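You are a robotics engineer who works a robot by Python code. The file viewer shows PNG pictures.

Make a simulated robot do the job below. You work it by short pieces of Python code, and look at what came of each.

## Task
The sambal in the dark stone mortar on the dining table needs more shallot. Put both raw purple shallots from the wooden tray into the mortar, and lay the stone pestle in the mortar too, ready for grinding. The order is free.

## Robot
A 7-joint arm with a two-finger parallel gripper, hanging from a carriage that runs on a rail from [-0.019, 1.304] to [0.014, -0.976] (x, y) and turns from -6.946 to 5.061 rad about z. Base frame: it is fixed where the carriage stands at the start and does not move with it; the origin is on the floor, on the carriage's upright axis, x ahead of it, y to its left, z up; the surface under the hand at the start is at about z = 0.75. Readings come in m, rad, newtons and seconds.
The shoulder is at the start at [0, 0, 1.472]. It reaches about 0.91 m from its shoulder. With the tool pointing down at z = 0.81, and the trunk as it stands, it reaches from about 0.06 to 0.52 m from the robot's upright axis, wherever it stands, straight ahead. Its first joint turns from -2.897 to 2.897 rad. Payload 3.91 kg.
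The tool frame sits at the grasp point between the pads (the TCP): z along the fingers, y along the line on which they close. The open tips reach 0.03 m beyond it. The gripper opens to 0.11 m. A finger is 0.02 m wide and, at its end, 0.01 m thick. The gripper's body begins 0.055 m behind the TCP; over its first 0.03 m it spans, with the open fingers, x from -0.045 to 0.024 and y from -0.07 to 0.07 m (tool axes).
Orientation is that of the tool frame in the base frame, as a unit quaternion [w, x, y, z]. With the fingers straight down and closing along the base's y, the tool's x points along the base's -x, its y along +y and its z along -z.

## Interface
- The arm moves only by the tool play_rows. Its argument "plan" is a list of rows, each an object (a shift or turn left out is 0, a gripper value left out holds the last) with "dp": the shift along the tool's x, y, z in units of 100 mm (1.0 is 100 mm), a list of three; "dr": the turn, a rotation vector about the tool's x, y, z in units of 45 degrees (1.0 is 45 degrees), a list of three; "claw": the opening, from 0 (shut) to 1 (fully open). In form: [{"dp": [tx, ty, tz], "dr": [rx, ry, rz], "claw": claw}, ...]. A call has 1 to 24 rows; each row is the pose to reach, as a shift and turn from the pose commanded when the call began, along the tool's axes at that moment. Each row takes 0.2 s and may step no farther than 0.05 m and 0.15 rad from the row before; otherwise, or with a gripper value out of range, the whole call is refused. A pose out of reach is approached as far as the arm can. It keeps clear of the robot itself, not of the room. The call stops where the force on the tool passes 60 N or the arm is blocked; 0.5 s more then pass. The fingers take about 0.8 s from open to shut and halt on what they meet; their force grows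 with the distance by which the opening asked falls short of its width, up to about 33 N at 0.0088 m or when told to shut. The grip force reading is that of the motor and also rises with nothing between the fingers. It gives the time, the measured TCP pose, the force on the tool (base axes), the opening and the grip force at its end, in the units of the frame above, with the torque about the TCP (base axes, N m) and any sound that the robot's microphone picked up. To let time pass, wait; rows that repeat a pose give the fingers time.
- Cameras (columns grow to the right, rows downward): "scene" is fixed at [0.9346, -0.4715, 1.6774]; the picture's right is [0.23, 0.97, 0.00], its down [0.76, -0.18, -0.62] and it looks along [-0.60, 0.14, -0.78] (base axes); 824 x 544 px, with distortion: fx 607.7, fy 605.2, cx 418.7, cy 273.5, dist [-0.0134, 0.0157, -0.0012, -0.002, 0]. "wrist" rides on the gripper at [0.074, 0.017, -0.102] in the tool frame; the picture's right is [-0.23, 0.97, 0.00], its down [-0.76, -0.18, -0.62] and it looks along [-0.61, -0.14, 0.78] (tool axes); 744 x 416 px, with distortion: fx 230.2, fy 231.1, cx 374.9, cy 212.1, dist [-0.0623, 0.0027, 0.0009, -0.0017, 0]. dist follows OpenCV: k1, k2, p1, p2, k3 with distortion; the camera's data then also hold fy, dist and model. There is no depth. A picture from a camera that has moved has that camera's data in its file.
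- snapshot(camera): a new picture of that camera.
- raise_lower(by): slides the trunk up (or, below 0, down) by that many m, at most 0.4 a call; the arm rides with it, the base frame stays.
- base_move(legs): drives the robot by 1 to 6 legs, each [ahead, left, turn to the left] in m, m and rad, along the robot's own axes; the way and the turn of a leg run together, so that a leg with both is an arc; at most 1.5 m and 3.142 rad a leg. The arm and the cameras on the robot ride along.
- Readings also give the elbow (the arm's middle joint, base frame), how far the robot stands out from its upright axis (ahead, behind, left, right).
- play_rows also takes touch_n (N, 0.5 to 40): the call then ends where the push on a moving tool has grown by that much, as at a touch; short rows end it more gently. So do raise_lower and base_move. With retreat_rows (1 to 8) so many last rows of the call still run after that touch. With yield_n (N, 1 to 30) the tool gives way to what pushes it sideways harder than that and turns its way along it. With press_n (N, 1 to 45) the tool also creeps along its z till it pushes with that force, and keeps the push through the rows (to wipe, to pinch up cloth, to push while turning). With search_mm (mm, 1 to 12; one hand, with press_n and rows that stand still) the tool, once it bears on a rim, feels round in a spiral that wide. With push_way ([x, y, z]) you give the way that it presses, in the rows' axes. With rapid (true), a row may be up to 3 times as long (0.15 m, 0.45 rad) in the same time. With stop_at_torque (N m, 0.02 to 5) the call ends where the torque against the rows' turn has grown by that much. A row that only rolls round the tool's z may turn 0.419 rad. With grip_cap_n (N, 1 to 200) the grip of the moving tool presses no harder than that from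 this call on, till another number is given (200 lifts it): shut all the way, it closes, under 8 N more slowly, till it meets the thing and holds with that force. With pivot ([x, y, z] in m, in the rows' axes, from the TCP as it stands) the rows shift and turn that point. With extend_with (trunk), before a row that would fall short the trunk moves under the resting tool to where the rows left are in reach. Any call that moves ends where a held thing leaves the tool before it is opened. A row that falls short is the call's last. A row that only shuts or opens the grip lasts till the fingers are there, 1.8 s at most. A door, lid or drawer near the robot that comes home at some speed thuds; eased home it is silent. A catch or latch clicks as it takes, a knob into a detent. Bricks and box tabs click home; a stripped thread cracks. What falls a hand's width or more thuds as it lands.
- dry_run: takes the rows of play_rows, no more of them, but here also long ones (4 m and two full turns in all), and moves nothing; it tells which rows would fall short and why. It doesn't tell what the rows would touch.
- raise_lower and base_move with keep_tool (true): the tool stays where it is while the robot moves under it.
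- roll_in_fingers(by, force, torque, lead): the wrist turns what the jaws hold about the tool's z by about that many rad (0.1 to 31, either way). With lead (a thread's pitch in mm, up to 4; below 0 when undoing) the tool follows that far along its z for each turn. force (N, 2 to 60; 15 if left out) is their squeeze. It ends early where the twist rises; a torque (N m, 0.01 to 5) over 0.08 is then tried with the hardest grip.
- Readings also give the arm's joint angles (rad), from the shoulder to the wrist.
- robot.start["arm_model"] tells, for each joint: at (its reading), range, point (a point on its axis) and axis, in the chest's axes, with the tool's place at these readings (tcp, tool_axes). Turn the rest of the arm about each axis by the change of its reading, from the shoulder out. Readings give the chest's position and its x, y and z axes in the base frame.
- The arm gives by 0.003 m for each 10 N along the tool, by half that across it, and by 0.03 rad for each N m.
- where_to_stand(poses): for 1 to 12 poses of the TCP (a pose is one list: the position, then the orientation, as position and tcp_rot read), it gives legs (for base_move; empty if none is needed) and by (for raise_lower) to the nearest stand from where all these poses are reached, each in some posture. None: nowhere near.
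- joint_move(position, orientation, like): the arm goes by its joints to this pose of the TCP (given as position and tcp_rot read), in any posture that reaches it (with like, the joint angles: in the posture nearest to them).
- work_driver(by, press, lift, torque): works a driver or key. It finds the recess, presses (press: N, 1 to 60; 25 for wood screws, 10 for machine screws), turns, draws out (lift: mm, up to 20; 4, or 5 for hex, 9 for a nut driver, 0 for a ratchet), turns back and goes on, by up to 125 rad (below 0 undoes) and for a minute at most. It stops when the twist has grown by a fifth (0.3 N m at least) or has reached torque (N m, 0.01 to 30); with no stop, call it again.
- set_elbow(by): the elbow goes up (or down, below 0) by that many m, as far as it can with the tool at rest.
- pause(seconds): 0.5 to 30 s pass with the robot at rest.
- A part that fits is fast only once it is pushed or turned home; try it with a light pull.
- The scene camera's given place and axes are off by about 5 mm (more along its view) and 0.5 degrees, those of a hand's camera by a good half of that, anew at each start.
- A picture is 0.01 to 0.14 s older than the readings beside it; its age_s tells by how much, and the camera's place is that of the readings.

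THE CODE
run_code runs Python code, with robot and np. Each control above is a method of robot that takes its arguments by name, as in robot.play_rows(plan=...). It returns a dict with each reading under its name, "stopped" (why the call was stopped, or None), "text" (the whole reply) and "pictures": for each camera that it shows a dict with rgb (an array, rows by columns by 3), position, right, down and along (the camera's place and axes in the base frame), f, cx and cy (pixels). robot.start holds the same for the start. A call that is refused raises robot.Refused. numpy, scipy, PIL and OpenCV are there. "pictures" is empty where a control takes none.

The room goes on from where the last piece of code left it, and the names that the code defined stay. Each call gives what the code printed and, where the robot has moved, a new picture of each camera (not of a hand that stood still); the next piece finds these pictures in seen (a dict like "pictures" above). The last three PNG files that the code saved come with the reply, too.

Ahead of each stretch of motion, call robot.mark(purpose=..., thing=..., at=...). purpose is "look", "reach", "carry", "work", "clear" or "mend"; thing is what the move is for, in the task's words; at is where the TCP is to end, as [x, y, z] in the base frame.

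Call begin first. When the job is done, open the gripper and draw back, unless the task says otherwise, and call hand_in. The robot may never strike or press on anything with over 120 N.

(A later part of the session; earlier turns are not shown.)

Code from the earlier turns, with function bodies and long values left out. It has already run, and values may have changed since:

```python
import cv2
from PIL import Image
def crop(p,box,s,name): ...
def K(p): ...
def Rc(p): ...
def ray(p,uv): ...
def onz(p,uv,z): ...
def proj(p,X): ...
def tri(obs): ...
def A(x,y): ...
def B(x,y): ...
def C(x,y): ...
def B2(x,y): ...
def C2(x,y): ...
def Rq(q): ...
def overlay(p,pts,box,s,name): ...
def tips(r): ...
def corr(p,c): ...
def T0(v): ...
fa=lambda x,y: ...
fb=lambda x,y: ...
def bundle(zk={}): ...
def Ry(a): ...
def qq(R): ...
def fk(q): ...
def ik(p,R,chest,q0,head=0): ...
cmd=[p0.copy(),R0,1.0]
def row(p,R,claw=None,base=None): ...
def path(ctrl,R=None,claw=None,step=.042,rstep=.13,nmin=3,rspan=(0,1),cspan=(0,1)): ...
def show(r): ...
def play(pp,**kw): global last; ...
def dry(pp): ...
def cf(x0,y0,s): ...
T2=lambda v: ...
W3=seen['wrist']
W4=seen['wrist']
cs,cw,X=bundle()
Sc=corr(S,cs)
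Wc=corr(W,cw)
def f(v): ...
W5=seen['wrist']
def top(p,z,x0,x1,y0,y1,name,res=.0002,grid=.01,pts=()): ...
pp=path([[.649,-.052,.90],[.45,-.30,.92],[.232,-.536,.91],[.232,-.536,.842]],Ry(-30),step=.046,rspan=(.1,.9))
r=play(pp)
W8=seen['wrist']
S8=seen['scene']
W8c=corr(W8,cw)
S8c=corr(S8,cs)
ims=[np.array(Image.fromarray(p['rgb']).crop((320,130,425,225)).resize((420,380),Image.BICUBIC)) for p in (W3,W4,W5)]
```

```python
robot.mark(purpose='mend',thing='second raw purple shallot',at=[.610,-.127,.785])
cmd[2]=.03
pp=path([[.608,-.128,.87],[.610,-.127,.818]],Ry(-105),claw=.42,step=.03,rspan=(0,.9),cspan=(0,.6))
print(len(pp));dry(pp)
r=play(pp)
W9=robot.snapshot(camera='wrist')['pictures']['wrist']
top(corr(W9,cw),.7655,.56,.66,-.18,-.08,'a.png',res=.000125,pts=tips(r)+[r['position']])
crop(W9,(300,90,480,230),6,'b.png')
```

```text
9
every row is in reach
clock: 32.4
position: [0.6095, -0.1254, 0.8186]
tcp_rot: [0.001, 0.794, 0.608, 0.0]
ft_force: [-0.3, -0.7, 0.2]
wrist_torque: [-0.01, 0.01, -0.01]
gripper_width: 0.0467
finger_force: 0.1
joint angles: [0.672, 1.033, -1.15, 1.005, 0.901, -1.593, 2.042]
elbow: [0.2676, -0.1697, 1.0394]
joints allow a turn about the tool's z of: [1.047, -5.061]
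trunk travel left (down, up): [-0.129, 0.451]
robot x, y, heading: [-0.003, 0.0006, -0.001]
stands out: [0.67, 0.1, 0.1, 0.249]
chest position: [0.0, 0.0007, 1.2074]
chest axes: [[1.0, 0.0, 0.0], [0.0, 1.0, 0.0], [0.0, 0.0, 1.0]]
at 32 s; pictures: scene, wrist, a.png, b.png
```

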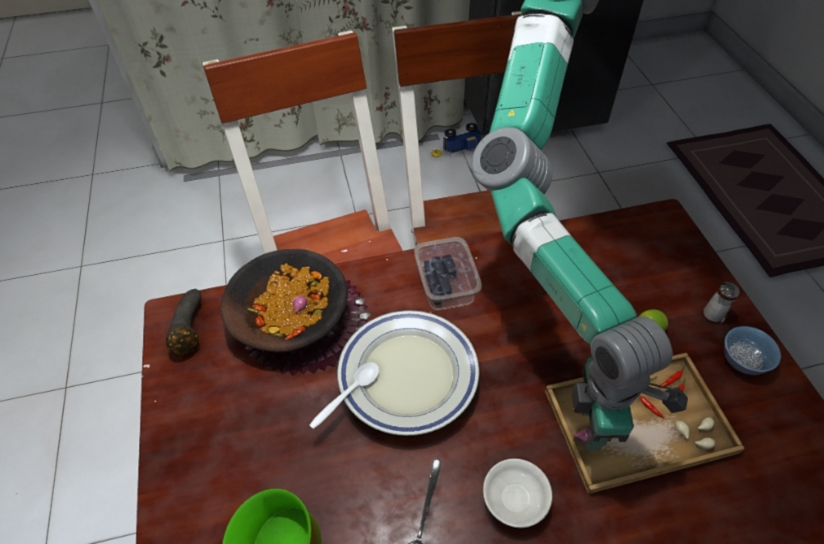

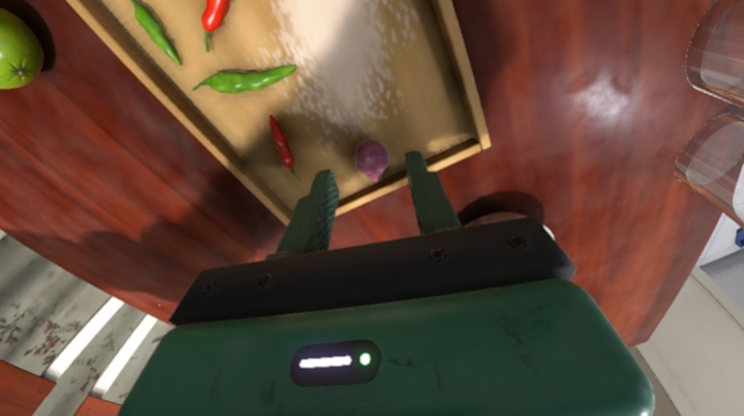

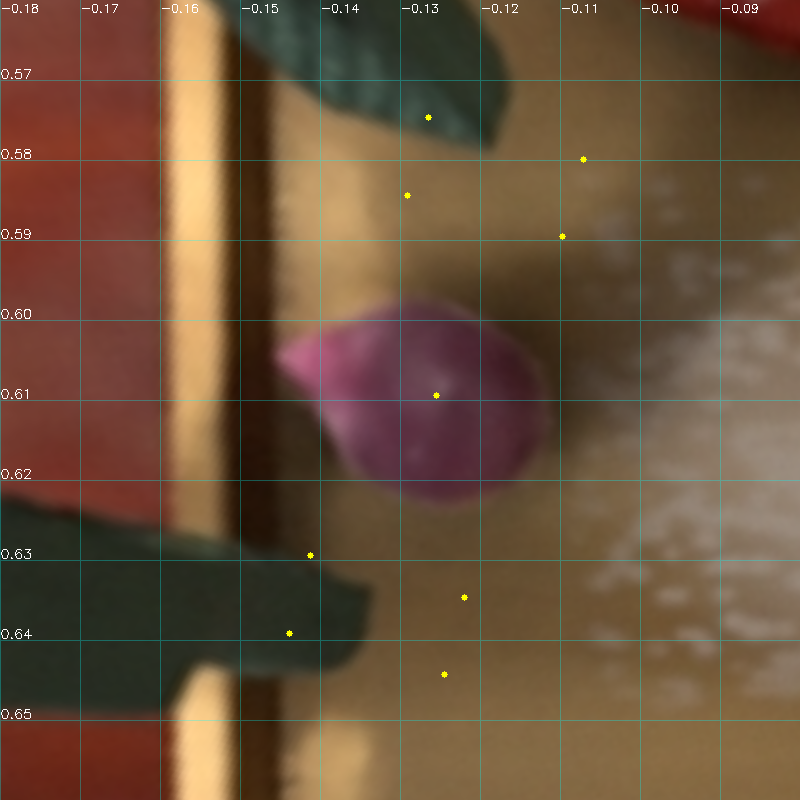

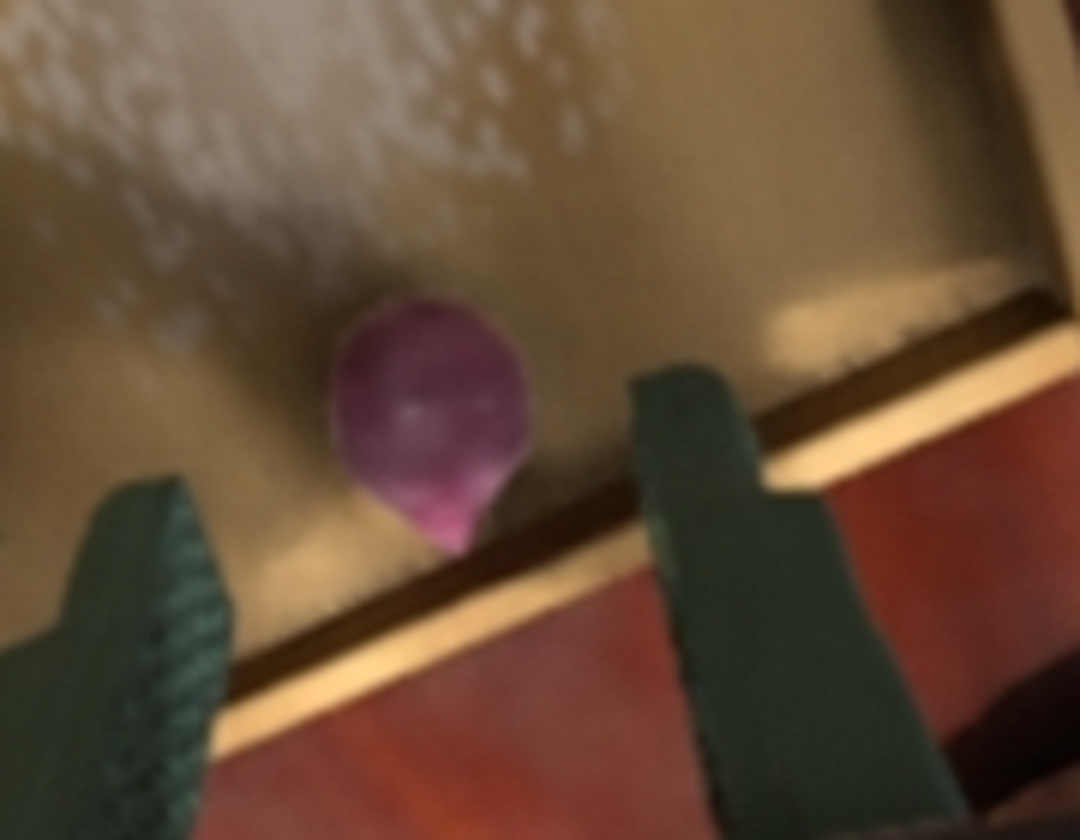

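```python
robot.mark(purpose='mend',thing='second raw purple shallot',at=[.610,-.127,.785])
r=play(path([[.6102,-.1285,.7843]],claw=.35,step=.005),touch_n=3)
if r['position'][2]<.788:
    r=play([(cmd[0],cmd[1],0.0)],grip_cap_n=6)
    import time
    sn=[]
    for i in range(3):
        s=robot.snapshot(camera='wrist');sn.append(s['pictures']['wrist']);print(s.get('clock'),s.get('gripper_width'),s.get('finger_force'));time.sleep(.6)
    def grips(ps,name='c.png'):
        ims=[np.array(Image.fromarray(p['rgb']).crop((320,130,425,225)).resize((420,380),Image.BICUBIC)) for p in ps]
        Image.fromarray((255*(np.hstack(ims)/255)**.6).astype('u1')).save(name)
    grips(sn)
```

```text
clock: 34.9
position: [0.6098, -0.1282, 0.7863]
tcp_rot: [0.002, 0.794, 0.608, -0.001]
ft_force: [-0.6, -0.6, 0.2]
wrist_torque: [0.0, -0.02, -0.02]
gripper_width: 0.0379
finger_force: 0.1
joint angles: [0.646, 1.005, -1.148, 0.929, 0.878, -1.527, 2.007]
elbow: [0.2641, -0.1593, 1.0295]
joints allow a turn about the tool's z of: [1.047, -5.061]
trunk travel left (down, up): [-0.13, 0.45]
robot x, y, heading: [-0.003, 0.0006, -0.001]
stands out: [0.67, 0.099, 0.099, 0.238]
chest position: [0.0, 0.0007, 1.2074]
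chest axes: [[1.0, 0.0, 0.0], [0.0, 1.0, 0.0], [0.0, 0.0, 1.0]]
stopped in row 9: the force on the tool changed by as much as was asked; the commanded pose now lies on the row's line, as far along as the tool got
clock: 36.1
position: [0.6099, -0.1285, 0.7864]
tcp_rot: [0.002, 0.794, 0.608, 0.0]
ft_force: [0.0, -0.6, -0.3]
mean force: [0.27, -0.12, 0.17]
wrist_torque: [-0.01, 0.0, 0.03]
gripper_width: 0.0246
finger_force: 5.5
joint angles: [0.648, 1.004, -1.147, 0.93, 0.876, -1.527, 2.007]
elbow: [0.2684, -0.1608, 1.0308]
joints allow a turn about the tool's z of: [1.047, -5.061]
trunk travel left (down, up): [-0.13, 0.45]
robot x, y, heading: [-0.003, 0.0006, -0.001]
stands out: [0.67, 0.099, 0.099, 0.238]
chest position: [0.0, 0.0007, 1.2074]
chest axes: [[1.0, 0.0, 0.0], [0.0, 1.0, 0.0], [0.0, 0.0, 1.0]]
None None None
None None None
None None None
at 37 s; pictures: scene, wrist, c.png
```

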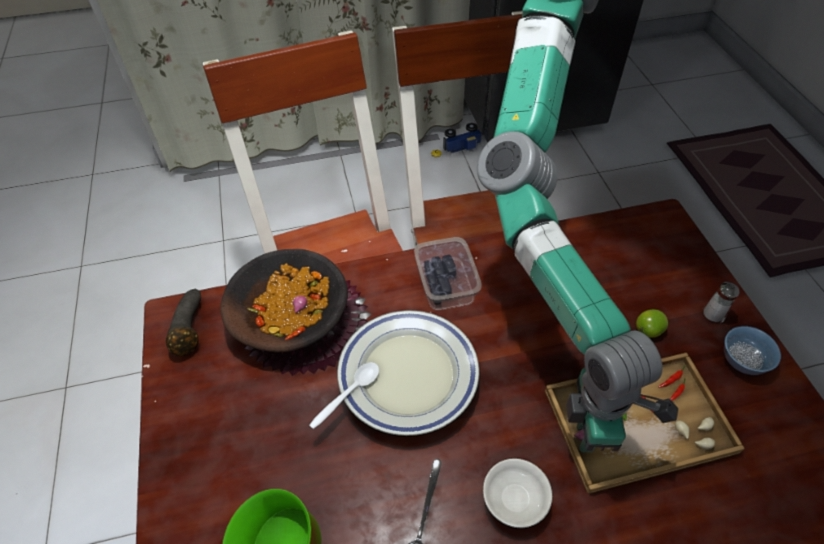

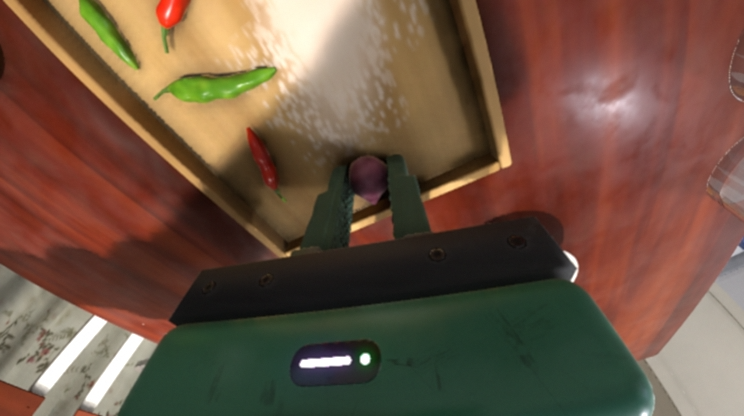

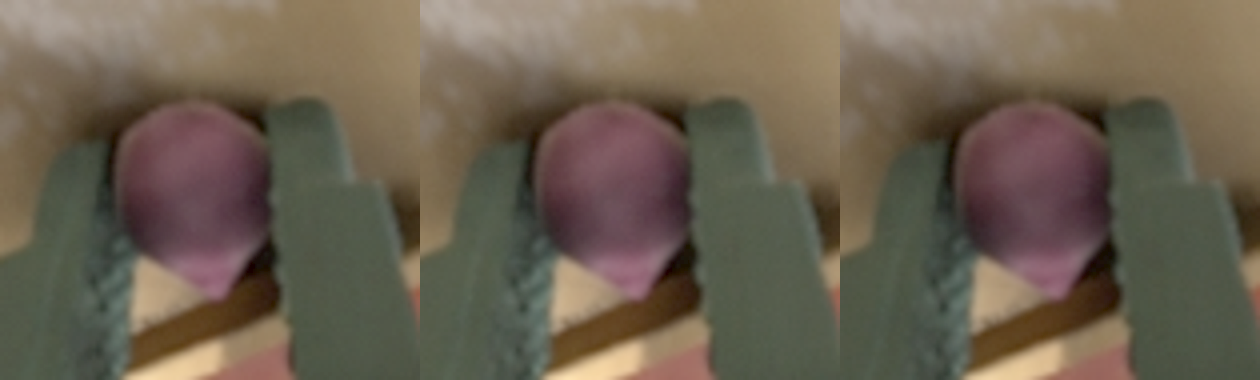

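```python
cmd[0]=np.array([.6102,-.1284,.7862]);cmd[1]=Ry(-105)
robot.mark(purpose='carry',thing='second raw purple shallot into the mortar',at=[.232,-.536,.822])
r=play(path([[.609,-.126,.825]],step=.012))
s=robot.snapshot(camera='wrist')['pictures']['wrist']
grips([sn[-1],s])
print('plate',onz(Sc,(409,372),.78),'box',onz(Sc,(448,270),.81))
```

```text
clock: 38.2
position: [0.6077, -0.1254, 0.8251]
tcp_rot: [0.002, 0.794, 0.608, 0.0]
ft_force: [0.3, 0.0, 0.0]
wrist_torque: [0.02, -0.02, 0.02]
gripper_width: 0.0246
finger_force: 5.5
joint angles: [0.679, 1.023, -1.124, 1.035, 0.878, -1.621, 2.044]
elbow: [0.2625, -0.1678, 1.037]
joints allow a turn about the tool's z of: [1.047, -5.061]
trunk travel left (down, up): [-0.13, 0.45]
robot x, y, heading: [-0.003, 0.0006, -0.001]
stands out: [0.668, 0.1, 0.1, 0.25]
chest position: [0.0, 0.0006, 1.2074]
chest axes: [[1.0, 0.0, 0.0], [0.0, 1.0, -0.0001], [0.0, 0.0001, 1.0]]
plate [ 0.4423 -0.3771  0.78  ] box [ 0.2679 -0.2652  0.81  ]
at 38 s; pictures: scene, wrist, c.png
```

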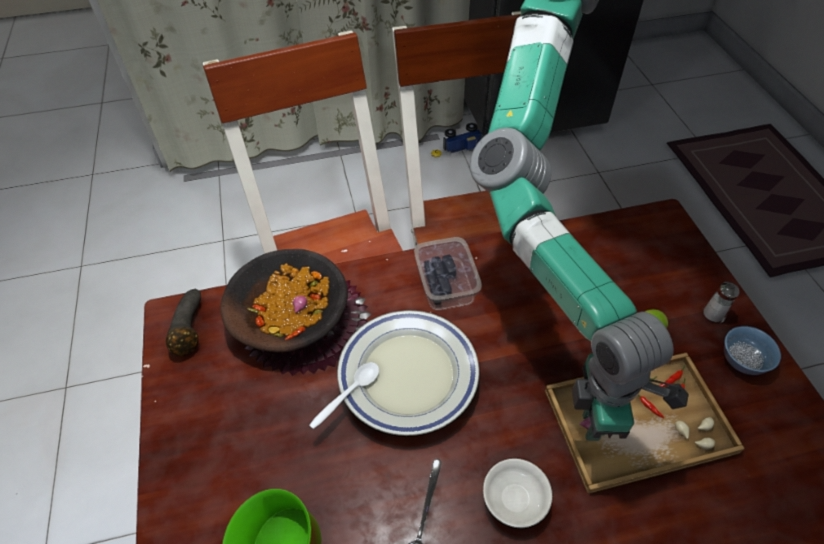

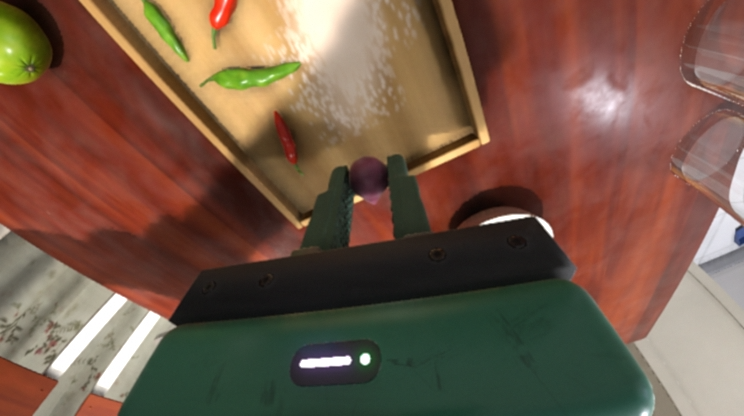

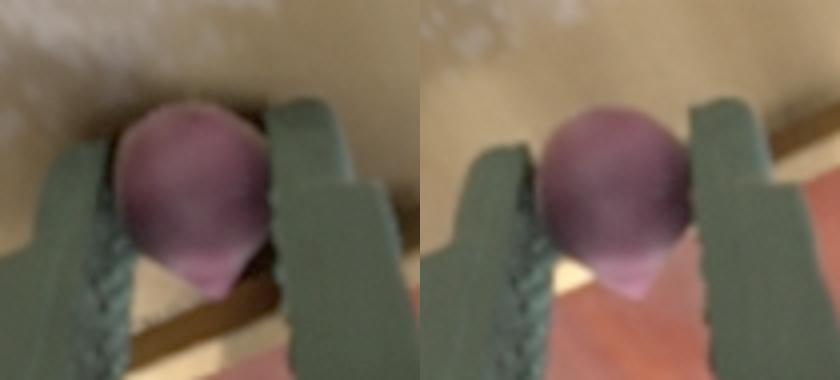

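```python
robot.mark(purpose='carry',thing='second raw purple shallot into the mortar',at=[.231,-.538,.822])
pp=path([[.57,-.14,.885],[.36,-.28,.895],[.235,-.53,.895],[.231,-.538,.845]],Ry(-35),step=.034,rspan=(.03,.92))
print(len(pp));dry(pp)
r=play(pp)
W10=robot.snapshot(camera='wrist')['pictures']['wrist']
top(corr(W10,cw),.799,.18,.32,-.62,-.47,'a.png',pts=tips(r)+[r['position']])
```

```text
23
every row is in reach
clock: 43.3
position: [0.2318, -0.5359, 0.8438]
tcp_rot: [-0.003, 0.301, 0.954, 0.001]
ft_force: [0.8, -0.2, 0.3]
wrist_torque: [0.0, 0.02, -0.03]
gripper_width: 0.0246
finger_force: 5.2
joint angles: [1.817, 1.211, -1.529, 1.278, 1.213, -1.513, 0.079]
elbow: [-0.0433, -0.3338, 1.0837]
joints allow a turn about the tool's z of: [3.491, -3.142]
trunk travel left (down, up): [-0.13, 0.45]
robot x, y, heading: [-0.003, 0.0006, -0.001]
stands out: [0.326, 0.119, 0.094, 0.597]
chest position: [0.0, 0.0007, 1.2074]
chest axes: [[1.0, 0.0, 0.0], [0.0, 1.0, 0.0], [0.0, 0.0, 1.0]]
at 44 s; pictures: scene, wrist, a.png
```

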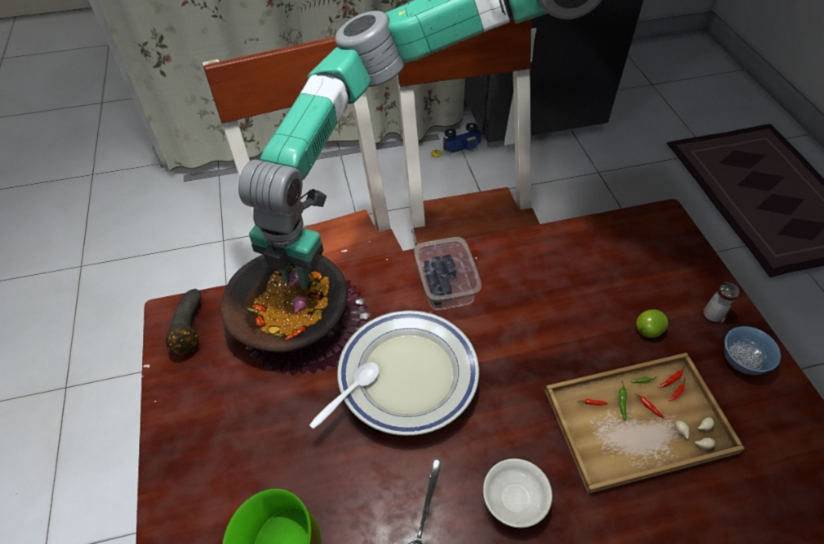

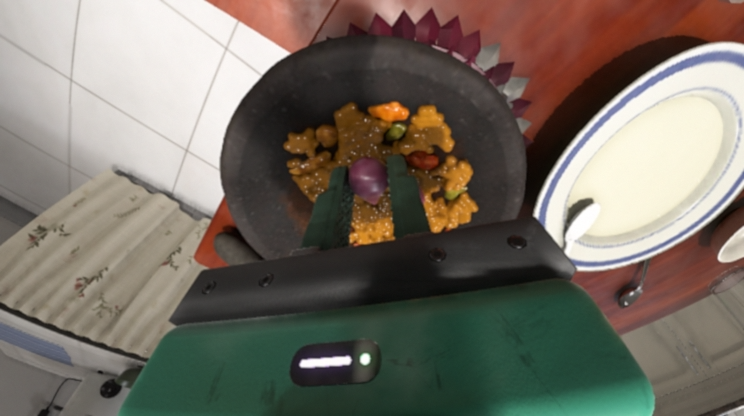

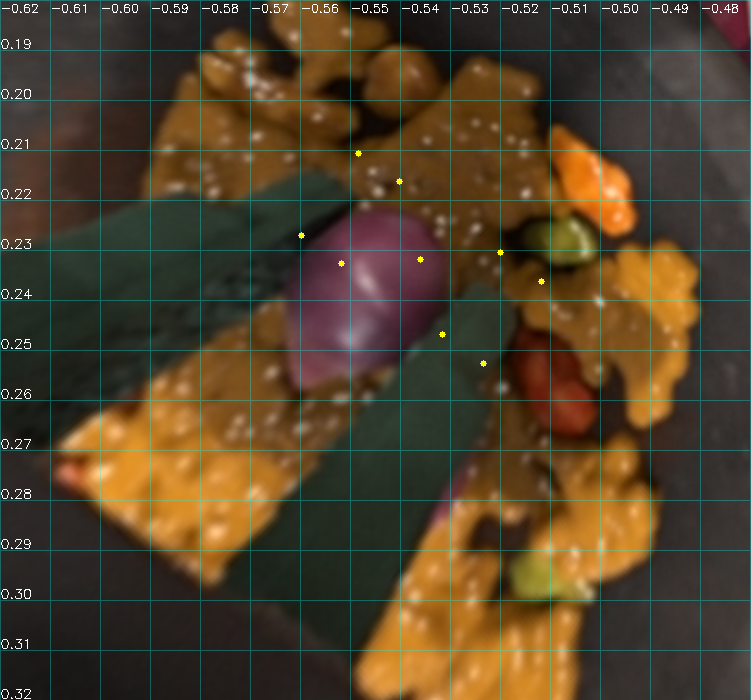

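```python
robot.mark(purpose='carry',thing='second raw purple shallot into the mortar',at=[.231,-.539,.822])
r=play(path([[.2305,-.540,.818]],step=.004),touch_n=2)
top(Sc,.768,.14,.34,-.82,-.66,'a.png',res=.00025)
top(Wc,.768,.14,.34,-.82,-.66,'b.png',res=.00025)
```

```text
clock: 46.1
position: [0.2305, -0.5395, 0.822]
tcp_rot: [0.002, 0.301, 0.954, 0.001]
ft_force: [0.3, 0.5, 1.5]
wrist_torque: [-0.03, 0.01, 0.01]
gripper_width: 0.0246
finger_force: 4.7
joint angles: [1.81, 1.176, -1.536, 1.237, 1.189, -1.473, 0.052]
elbow: [-0.0413, -0.3268, 1.0711]
joints allow a turn about the tool's z of: [3.142, -2.967]
trunk travel left (down, up): [-0.13, 0.45]
robot x, y, heading: [-0.003, 0.0006, -0.001]
stands out: [0.326, 0.115, 0.094, 0.599]
chest position: [0.0001, 0.0006, 1.2074]
chest axes: [[1.0, 0.0, 0.0001], [0.0, 1.0, -0.0001], [-0.0001, 0.0001, 1.0]]
stopped in row 9: the force on the tool changed by as much as was asked; the commanded pose now lies on the row's line, as far along as the tool got
at 46 s; pictures: scene, wrist, a.png, b.png
```

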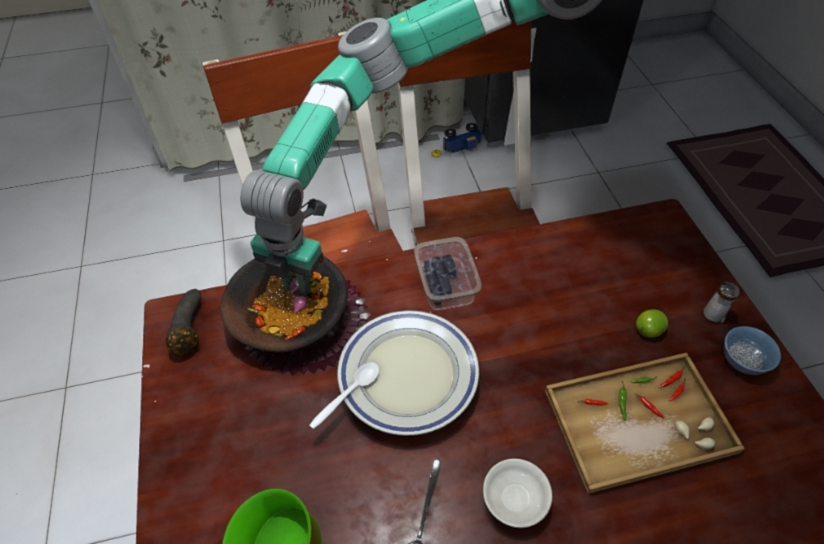

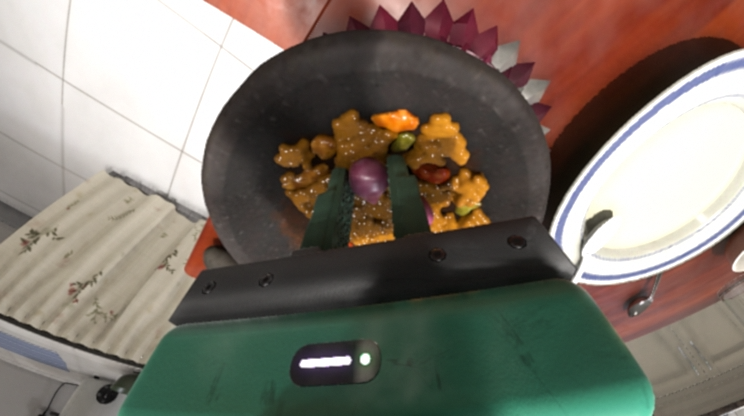

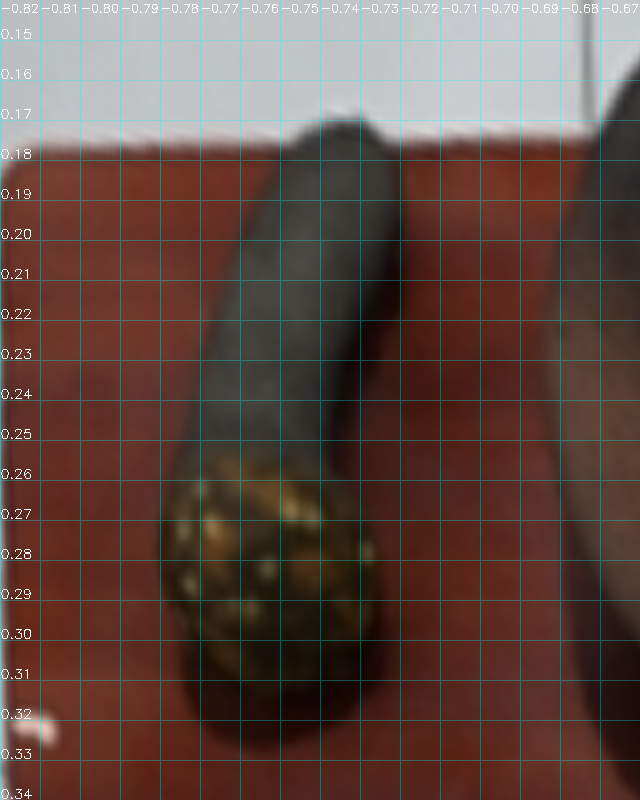

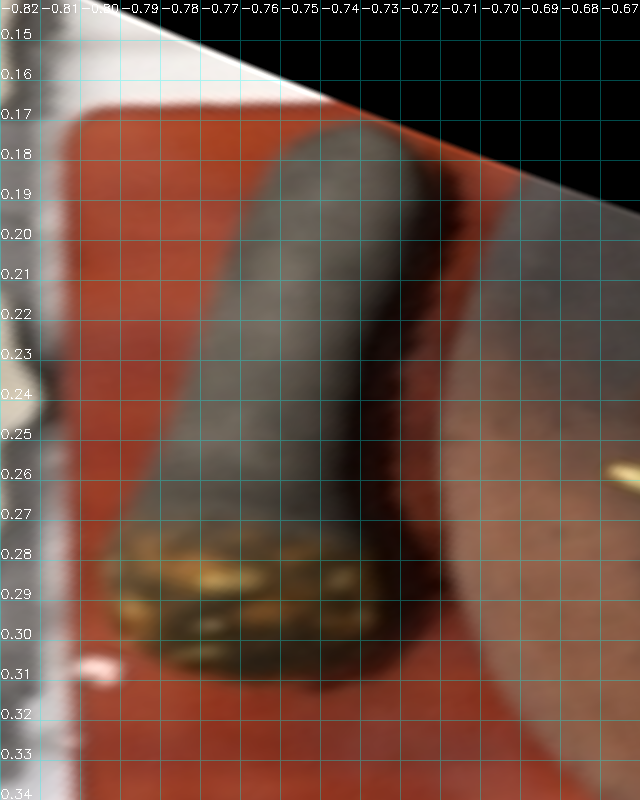

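```python
cmd[0]=np.array([.2306,-.5397,.8218]);cmd[1]=Ry(-35)
robot.mark(purpose='clear',thing='second raw purple shallot',at=[.240,-.547,.875])
r=play([(cmd[0]+[0,0,.0005],cmd[1],.30)])
r=play(path([[.231,-.540,.865],[.240,-.547,.875]],Ry(-10),claw=.62,step=.02,rstep=.14,rspan=(.4,1),cspan=(.4,1)))
W11=robot.snapshot(camera='wrist')['pictures']['wrist']
top(corr(W11,cw),.799,.13,.38,-.69,-.44,'a.png',res=.0003,grid=.02)
if not r['stopped']:
    pb=np.array(r['position'])
    robot.mark(purpose='reach',thing='stone pestle',at=[.245,-.751,.785])
    r=robot.base_move(legs=[[.003,-.204,0]]);print(r['text'])
    cmd[0]=cmd[0]+np.array(r['position'])-pb
```

```text
clock: 47.0
position: [0.2303, -0.5397, 0.8224]
tcp_rot: [0.002, 0.301, 0.954, 0.001]
ft_force: [-0.2, -1.5, 0.8]
wrist_torque: [0.01, -0.01, -0.02]
gripper_width: 0.0334
finger_force: 0.1
joint angles: [1.81, 1.176, -1.534, 1.237, 1.189, -1.475, 0.052]
elbow: [-0.0413, -0.3268, 1.0711]
joints allow a turn about the tool's z of: [3.142, -2.967]
trunk travel left (down, up): [-0.13, 0.45]
robot x, y, heading: [-0.003, 0.0006, -0.001]
stands out: [0.326, 0.115, 0.094, 0.599]
chest position: [0.0, 0.0006, 1.2074]
chest axes: [[1.0, 0.0, 0.0], [0.0, 1.0, -0.0001], [0.0, 0.0001, 1.0]]
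clock: 49.1
position: [0.2384, -0.5462, 0.8733]
tcp_rot: [-0.001, 0.085, 0.996, -0.001]
ft_force: [0.2, -0.7, -1.5]
wrist_torque: [0.0, 0.01, 0.02]
gripper_width: 0.0686
finger_force: 0.2
joint angles: [1.791, 1.271, -1.518, 1.257, 1.269, -1.527, -0.363]
elbow: [-0.0352, -0.3395, 1.103]
joints allow a turn about the tool's z of: [3.491, -2.618]
trunk travel left (down, up): [-0.13, 0.45]
robot x, y, heading: [-0.003, 0.0006, -0.001]
stands out: [0.326, 0.111, 0.094, 0.605]
chest position: [0.0, 0.0007, 1.2077]
chest axes: [[1.0, 0.0, 0.0], [0.0, 1.0, 0.0], [0.0, 0.0, 1.0]]
clock: 51.1
position: [0.2426, -0.7496, 0.874]
tcp_rot: [0.0, 0.086, 0.996, -0.001]
ft_force: [0.3, 1.5, 0.6]
wrist_torque: [0.02, -0.01, 0.0]
gripper_width: 0.0686
finger_force: 0.0
joint angles: [1.791, 1.271, -1.518, 1.257, 1.269, -1.527, -0.361]
elbow: [-0.0317, -0.5434, 1.1041]
trunk travel left (down, up): [-0.13, 0.45]
robot x, y, heading: [0.0023, -0.2037, 0.001]
stands out: [0.326, 0.111, 0.094, 0.606]
chest position: [0.0045, -0.2031, 1.2083]
chest axes: [[1.0, 0.0001, 0.0001], [-0.0001, 1.0, -0.0001], [-0.0001, 0.0001, 1.0]]
at 51 s; pictures: scene, wrist, a.png
```

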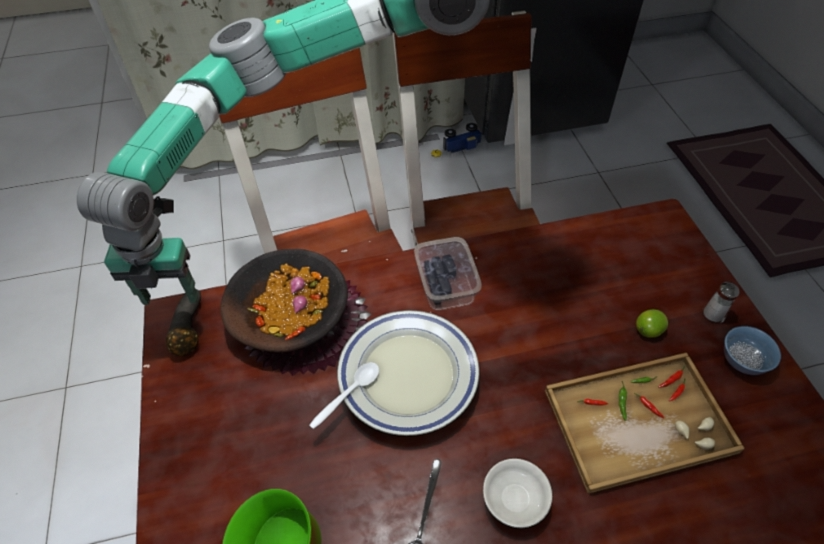

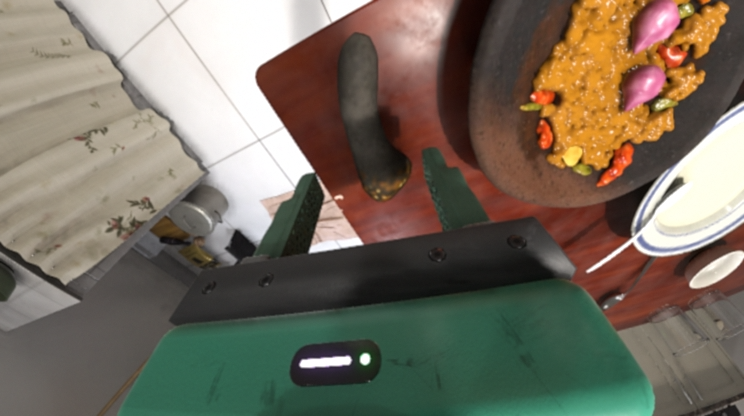

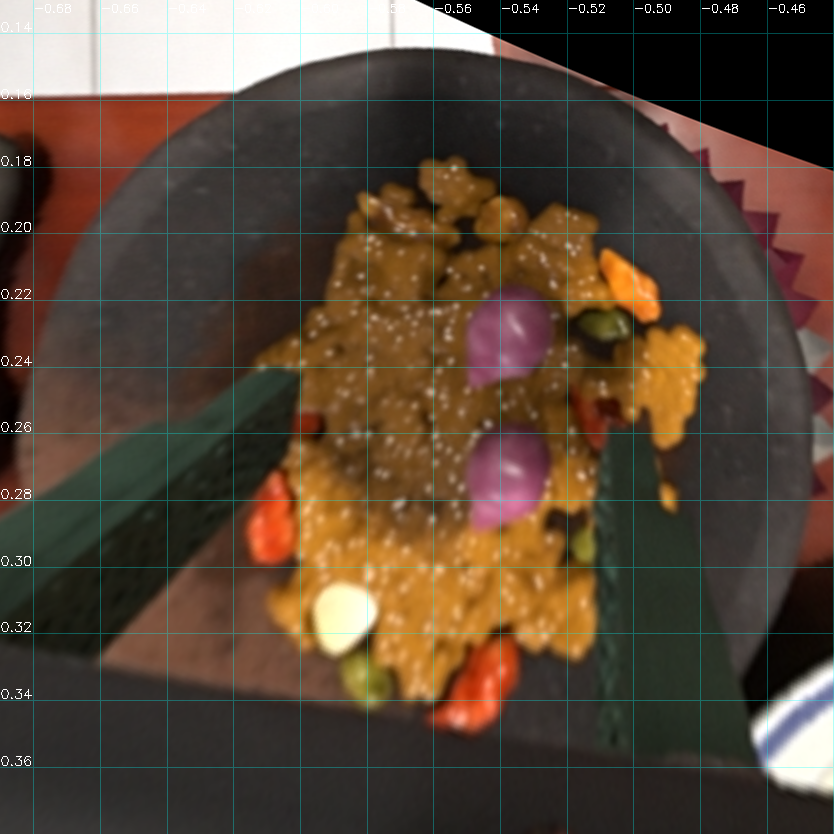

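```python
W12=seen['wrist'];r12=r;W12c=corr(W12,cw)
top(W12c,.766,.14,.34,-.82,-.66,'a.png',res=.00025,pts=tips(r)+[r['position']])
crop(W12,(300,10,480,230),4,'b.png')
print(tri([(Sc,A(35,681)),(Wc,C(285,410)),(W12c,(339,197))]))
```

```text
(array([ 0.3065, -0.8193,  0.7452]), [0.0002, 0.0003, 0.0002])
at 51 s; pictures: a.png, b.png
```

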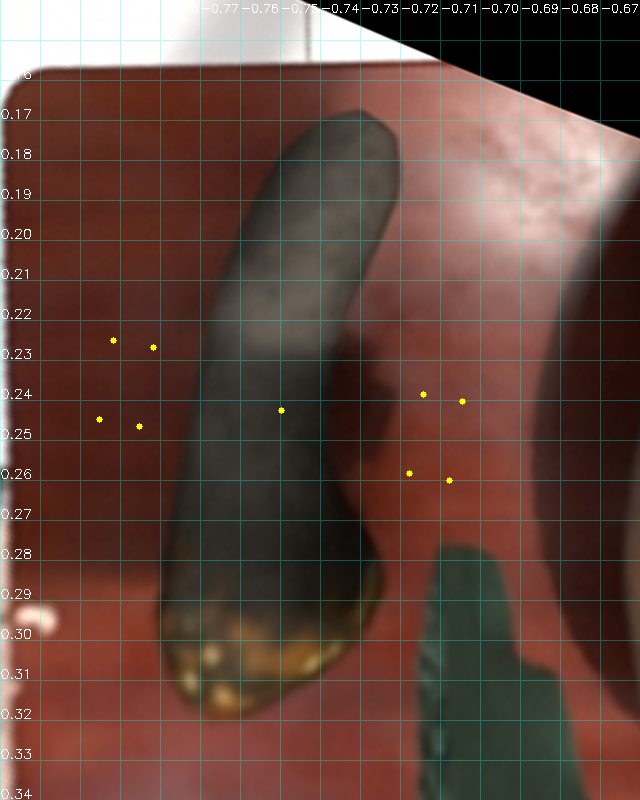

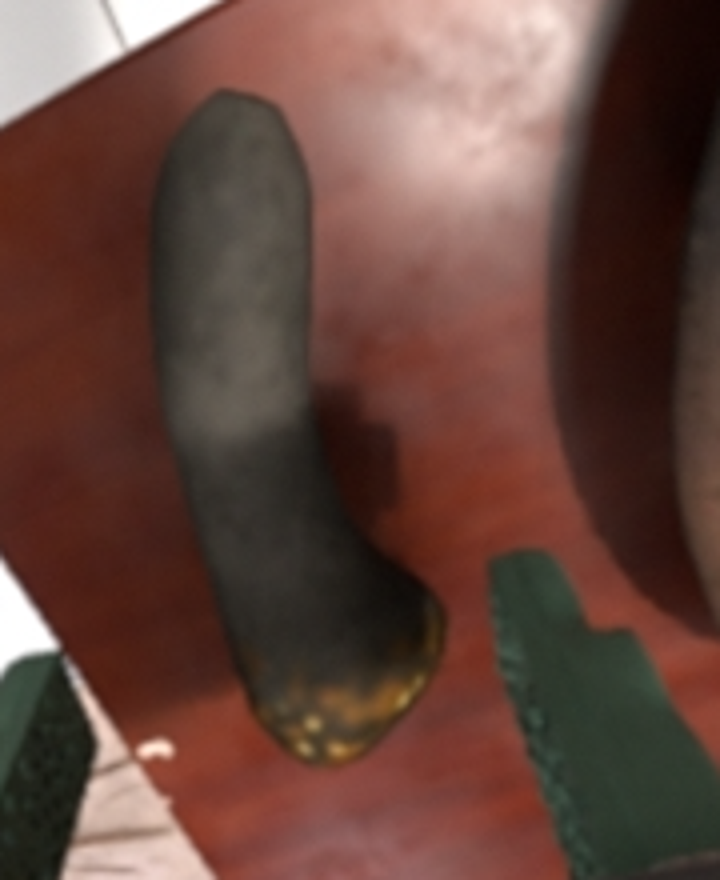

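```python
robot.mark(purpose='reach',thing='stone pestle',at=[.241,-.754,.781])
r=play(path([[.2425,-.7548,.83],[.2425,-.7548,.7815]],Ry(-7),claw=.55,step=.02))
if not r['stopped']:
    r=play([(cmd[0],cmd[1],0.0)],grip_cap_n=28)
```

```text
clock: 53.1
position: [0.2412, -0.7525, 0.7808]
tcp_rot: [-0.002, 0.06, 0.998, 0.0]
ft_force: [-1.8, 3.2, 4.1]
wrist_torque: [0.05, 0.03, 0.0]
gripper_width: 0.0596
finger_force: 0.0
joint angles: [1.728, 1.162, -1.581, 1.072, 1.21, -1.377, -0.496]
elbow: [-0.0111, -0.5288, 1.0676]
joints allow a turn about the tool's z of: [3.665, -2.443]
trunk travel left (down, up): [-0.13, 0.45]
robot x, y, heading: [0.0032, -0.2057, -0.001]
stands out: [0.326, 0.094, 0.094, 0.609]
chest position: [0.0042, -0.2035, 1.2079]
chest axes: [[1.0, 0.0, -0.0002], [0.0, 1.0, 0.0001], [0.0002, -0.0001, 1.0]]
clock: 54.5
position: [0.2416, -0.7523, 0.781]
tcp_rot: [0.001, 0.06, 0.998, -0.001]
ft_force: [-0.8, 1.1, 3.1]
mean force: [-0.86, 0.65, 3.51]
wrist_torque: [0.02, 0.05, 0.04]
gripper_width: 0.0362
finger_force: 25.6
joint angles: [1.733, 1.161, -1.58, 1.082, 1.206, -1.372, -0.492]
elbow: [-0.0107, -0.5313, 1.068]
joints allow a turn about the tool's z of: [3.665, -2.443]
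trunk travel left (down, up): [-0.13, 0.45]
robot x, y, heading: [0.0033, -0.2057, -0.001]
stands out: [0.326, 0.094, 0.094, 0.609]
chest position: [0.0044, -0.2036, 1.2078]
chest axes: [[1.0, 0.0001, 0.0], [-0.0001, 1.0, 0.0], [0.0, 0.0, 1.0]]
at 55 s; pictures: scene, wrist
```

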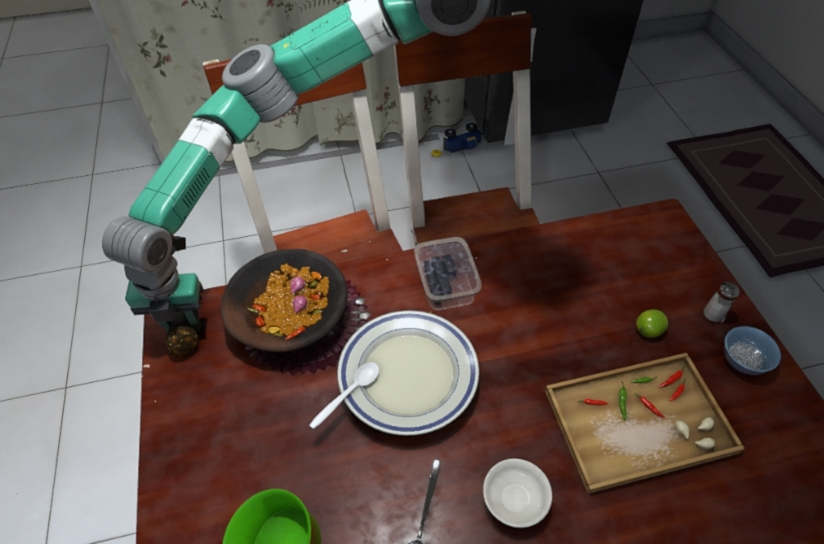

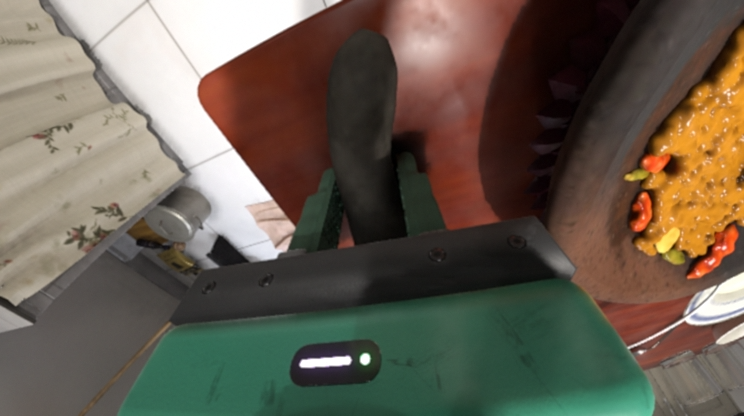

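```python
W13=seen['wrist']
robot.mark(purpose='carry',thing='stone pestle into the mortar',at=[.245,-.587,.83])
r=play(path([[.2425,-.754,.815]],step=.012))
W14=robot.snapshot(camera='wrist')['pictures']['wrist']
Image.fromarray(cv2.resize(np.hstack([p['rgb'][10:260,280:460] for p in (W13,W14)]),None,fx=3,fy=3,interpolation=cv2.INTER_CUBIC)).save('a.png')
```

```text
clock: 56.0
position: [0.2411, -0.7527, 0.8129]
tcp_rot: [0.0, 0.06, 0.998, -0.001]
ft_force: [-0.1, -0.2, -4.2]
wrist_torque: [-0.01, 0.03, 0.0]
gripper_width: 0.0359
finger_force: 25.2
joint angles: [1.759, 1.196, -1.553, 1.15, 1.215, -1.435, -0.466]
elbow: [-0.0234, -0.5349, 1.0753]
joints allow a turn about the tool's z of: [3.665, -2.443]
trunk travel left (down, up): [-0.13, 0.45]
robot x, y, heading: [0.0033, -0.2057, -0.001]
stands out: [0.326, 0.098, 0.094, 0.608]
chest position: [0.0044, -0.2034, 1.2078]
chest axes: [[1.0, 0.0001, 0.0], [-0.0001, 1.0, 0.0002], [0.0, -0.0002, 1.0]]
at 56 s; pictures: scene, wrist, a.png
```

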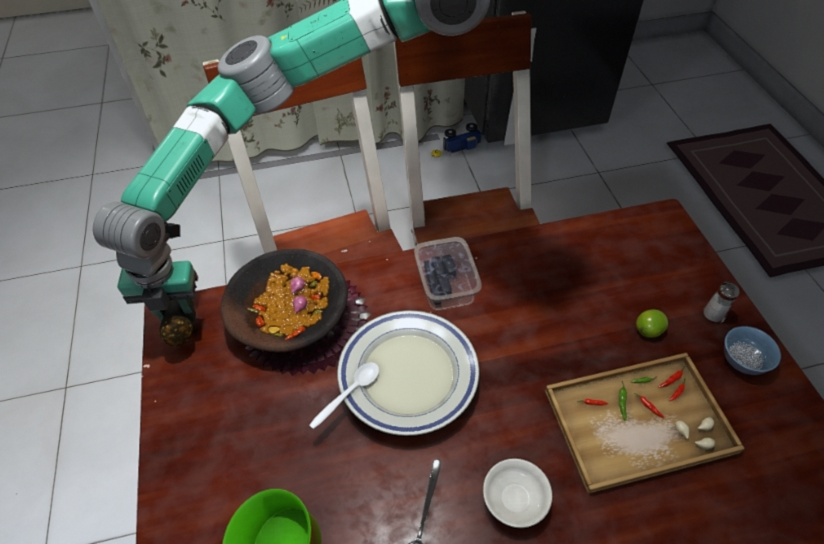

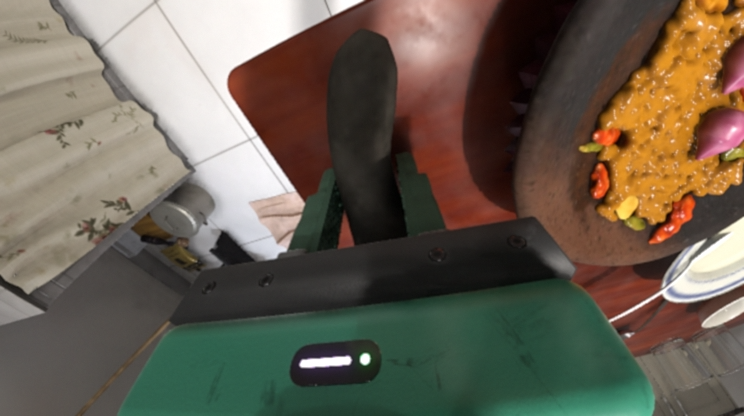

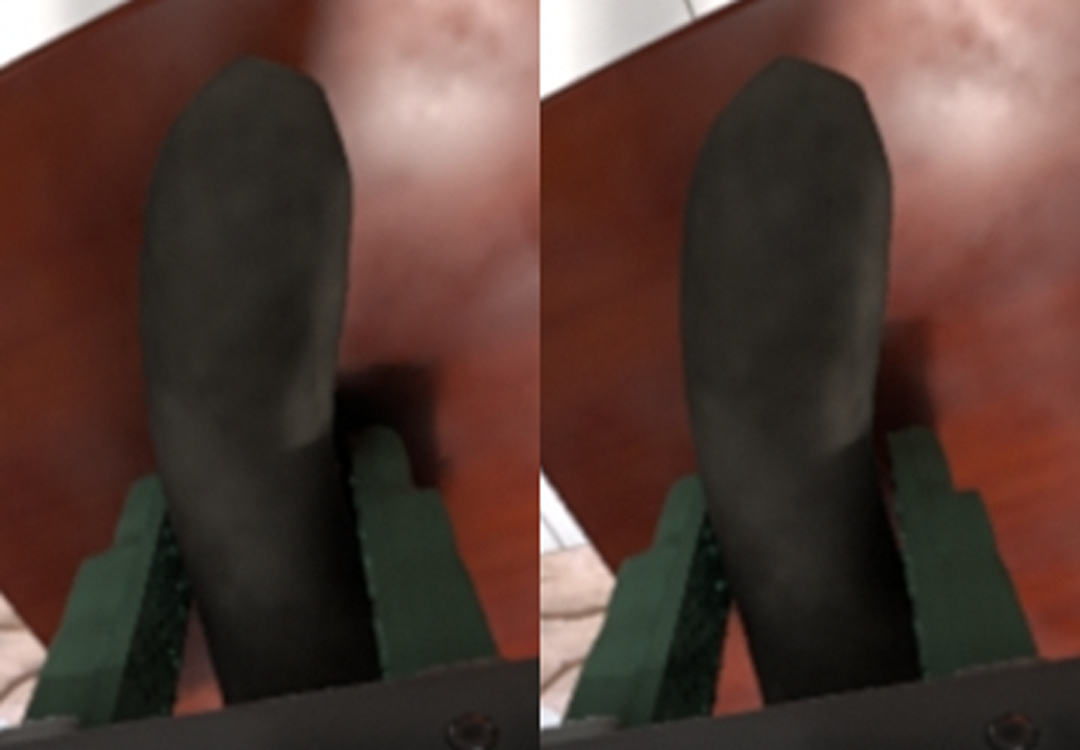

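```python
robot.mark(purpose='carry',thing='stone pestle into the mortar',at=[.250,-.586,.825])
pp=path([[.2425,-.752,.89],[.250,-.588,.895],[.250,-.587,.848]],step=.024)
print(len(pp),np.array([p[0] for p in pp])[:,1:].T);dry(pp)
r=play(pp)
W15=robot.snapshot(camera='wrist')['pictures']['wrist']
top(corr(W15,cw),.80,.13,.38,-.69,-.44,'a.png',res=.0003,grid=.02,pts=tips(r))
```

```text
12 [[-0.7536 -0.7513 -0.7427 -0.7265 -0.7051 -0.6817 -0.6577 -0.6339 -0.6109
  -0.5932 -0.5876 -0.587 ]
 [ 0.8217  0.8373  0.8589  0.8764  0.887   0.8917  0.8926  0.8906  0.884
   0.8694  0.8547  0.848 ]]
every row is in reach
clock: 59.3
position: [0.2494, -0.5845, 0.8463]
tcp_rot: [-0.001, 0.061, 0.998, -0.001]
ft_force: [-0.7, 0.1, -3.7]
wrist_torque: [0.01, 0.03, 0.01]
gripper_width: 0.0359
finger_force: 25.4
joint angles: [1.977, 1.155, -1.681, 1.855, 1.138, -1.588, 0.019]
elbow: [-0.0891, -0.517, 1.0618]
joints allow a turn about the tool's z of: [3.316, -3.142]
trunk travel left (down, up): [-0.13, 0.45]
robot x, y, heading: [0.0033, -0.2057, -0.001]
stands out: [0.326, 0.153, 0.094, 0.44]
chest position: [0.0043, -0.2034, 1.2088]
chest axes: [[1.0, 0.0001, -0.0002], [-0.0001, 1.0, 0.0002], [0.0002, -0.0002, 1.0]]
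at 59 s; pictures: scene, wrist, a.png
```

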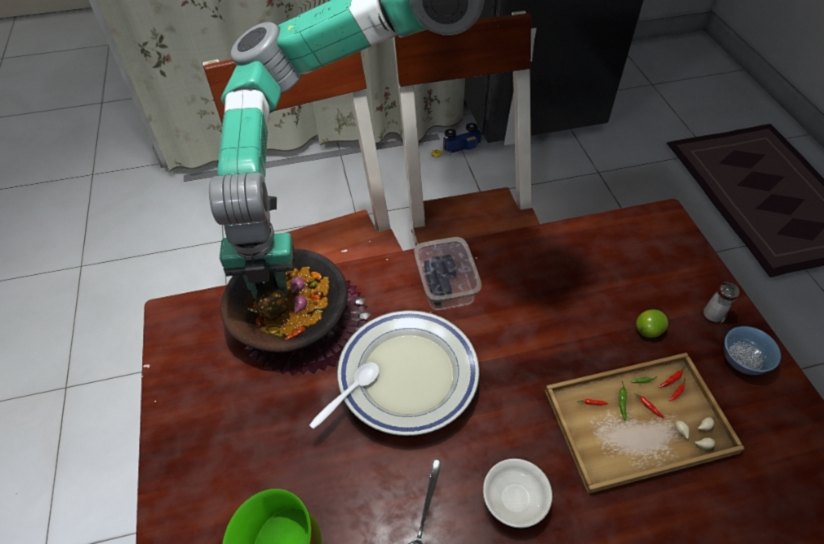

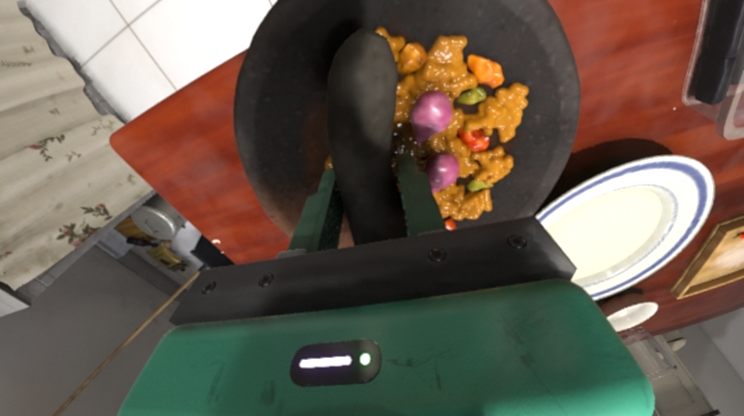

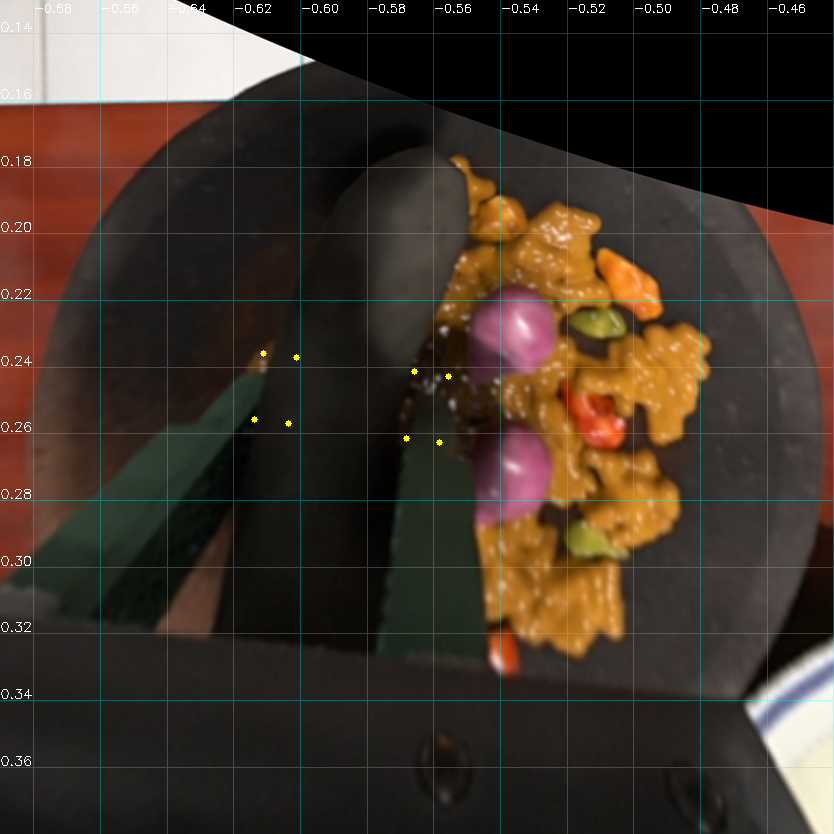

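```python
robot.mark(purpose='carry',thing='stone pestle into the mortar',at=[.253,-.585,.823])
r=play(path([[.254,-.5875,.818]],step=.003),touch_n=5)
```

```text
clock: 62.2
position: [0.2511, -0.5857, 0.8254]
tcp_rot: [0.0, 0.061, 0.998, -0.001]
ft_force: [0.7, 0.4, -2.9]
wrist_torque: [-0.04, 0.01, 0.03]
gripper_width: 0.0359
finger_force: 25.0
joint angles: [1.969, 1.127, -1.705, 1.82, 1.105, -1.56, 0.005]
elbow: [-0.0838, -0.5138, 1.0504]
joints allow a turn about the tool's z of: [3.316, -3.142]
trunk travel left (down, up): [-0.131, 0.449]
robot x, y, heading: [0.0033, -0.2057, -0.001]
stands out: [0.326, 0.147, 0.094, 0.441]
chest position: [0.0044, -0.2035, 1.2087]
chest axes: [[1.0, 0.0001, -0.0001], [-0.0001, 1.0, 0.0001], [0.0001, -0.0001, 1.0]]
stopped in row 10: the force on the tool changed by as much as was asked; the commanded pose now lies on the row's line, as far along as the tool got
at 62 s; pictures: scene, wrist
```

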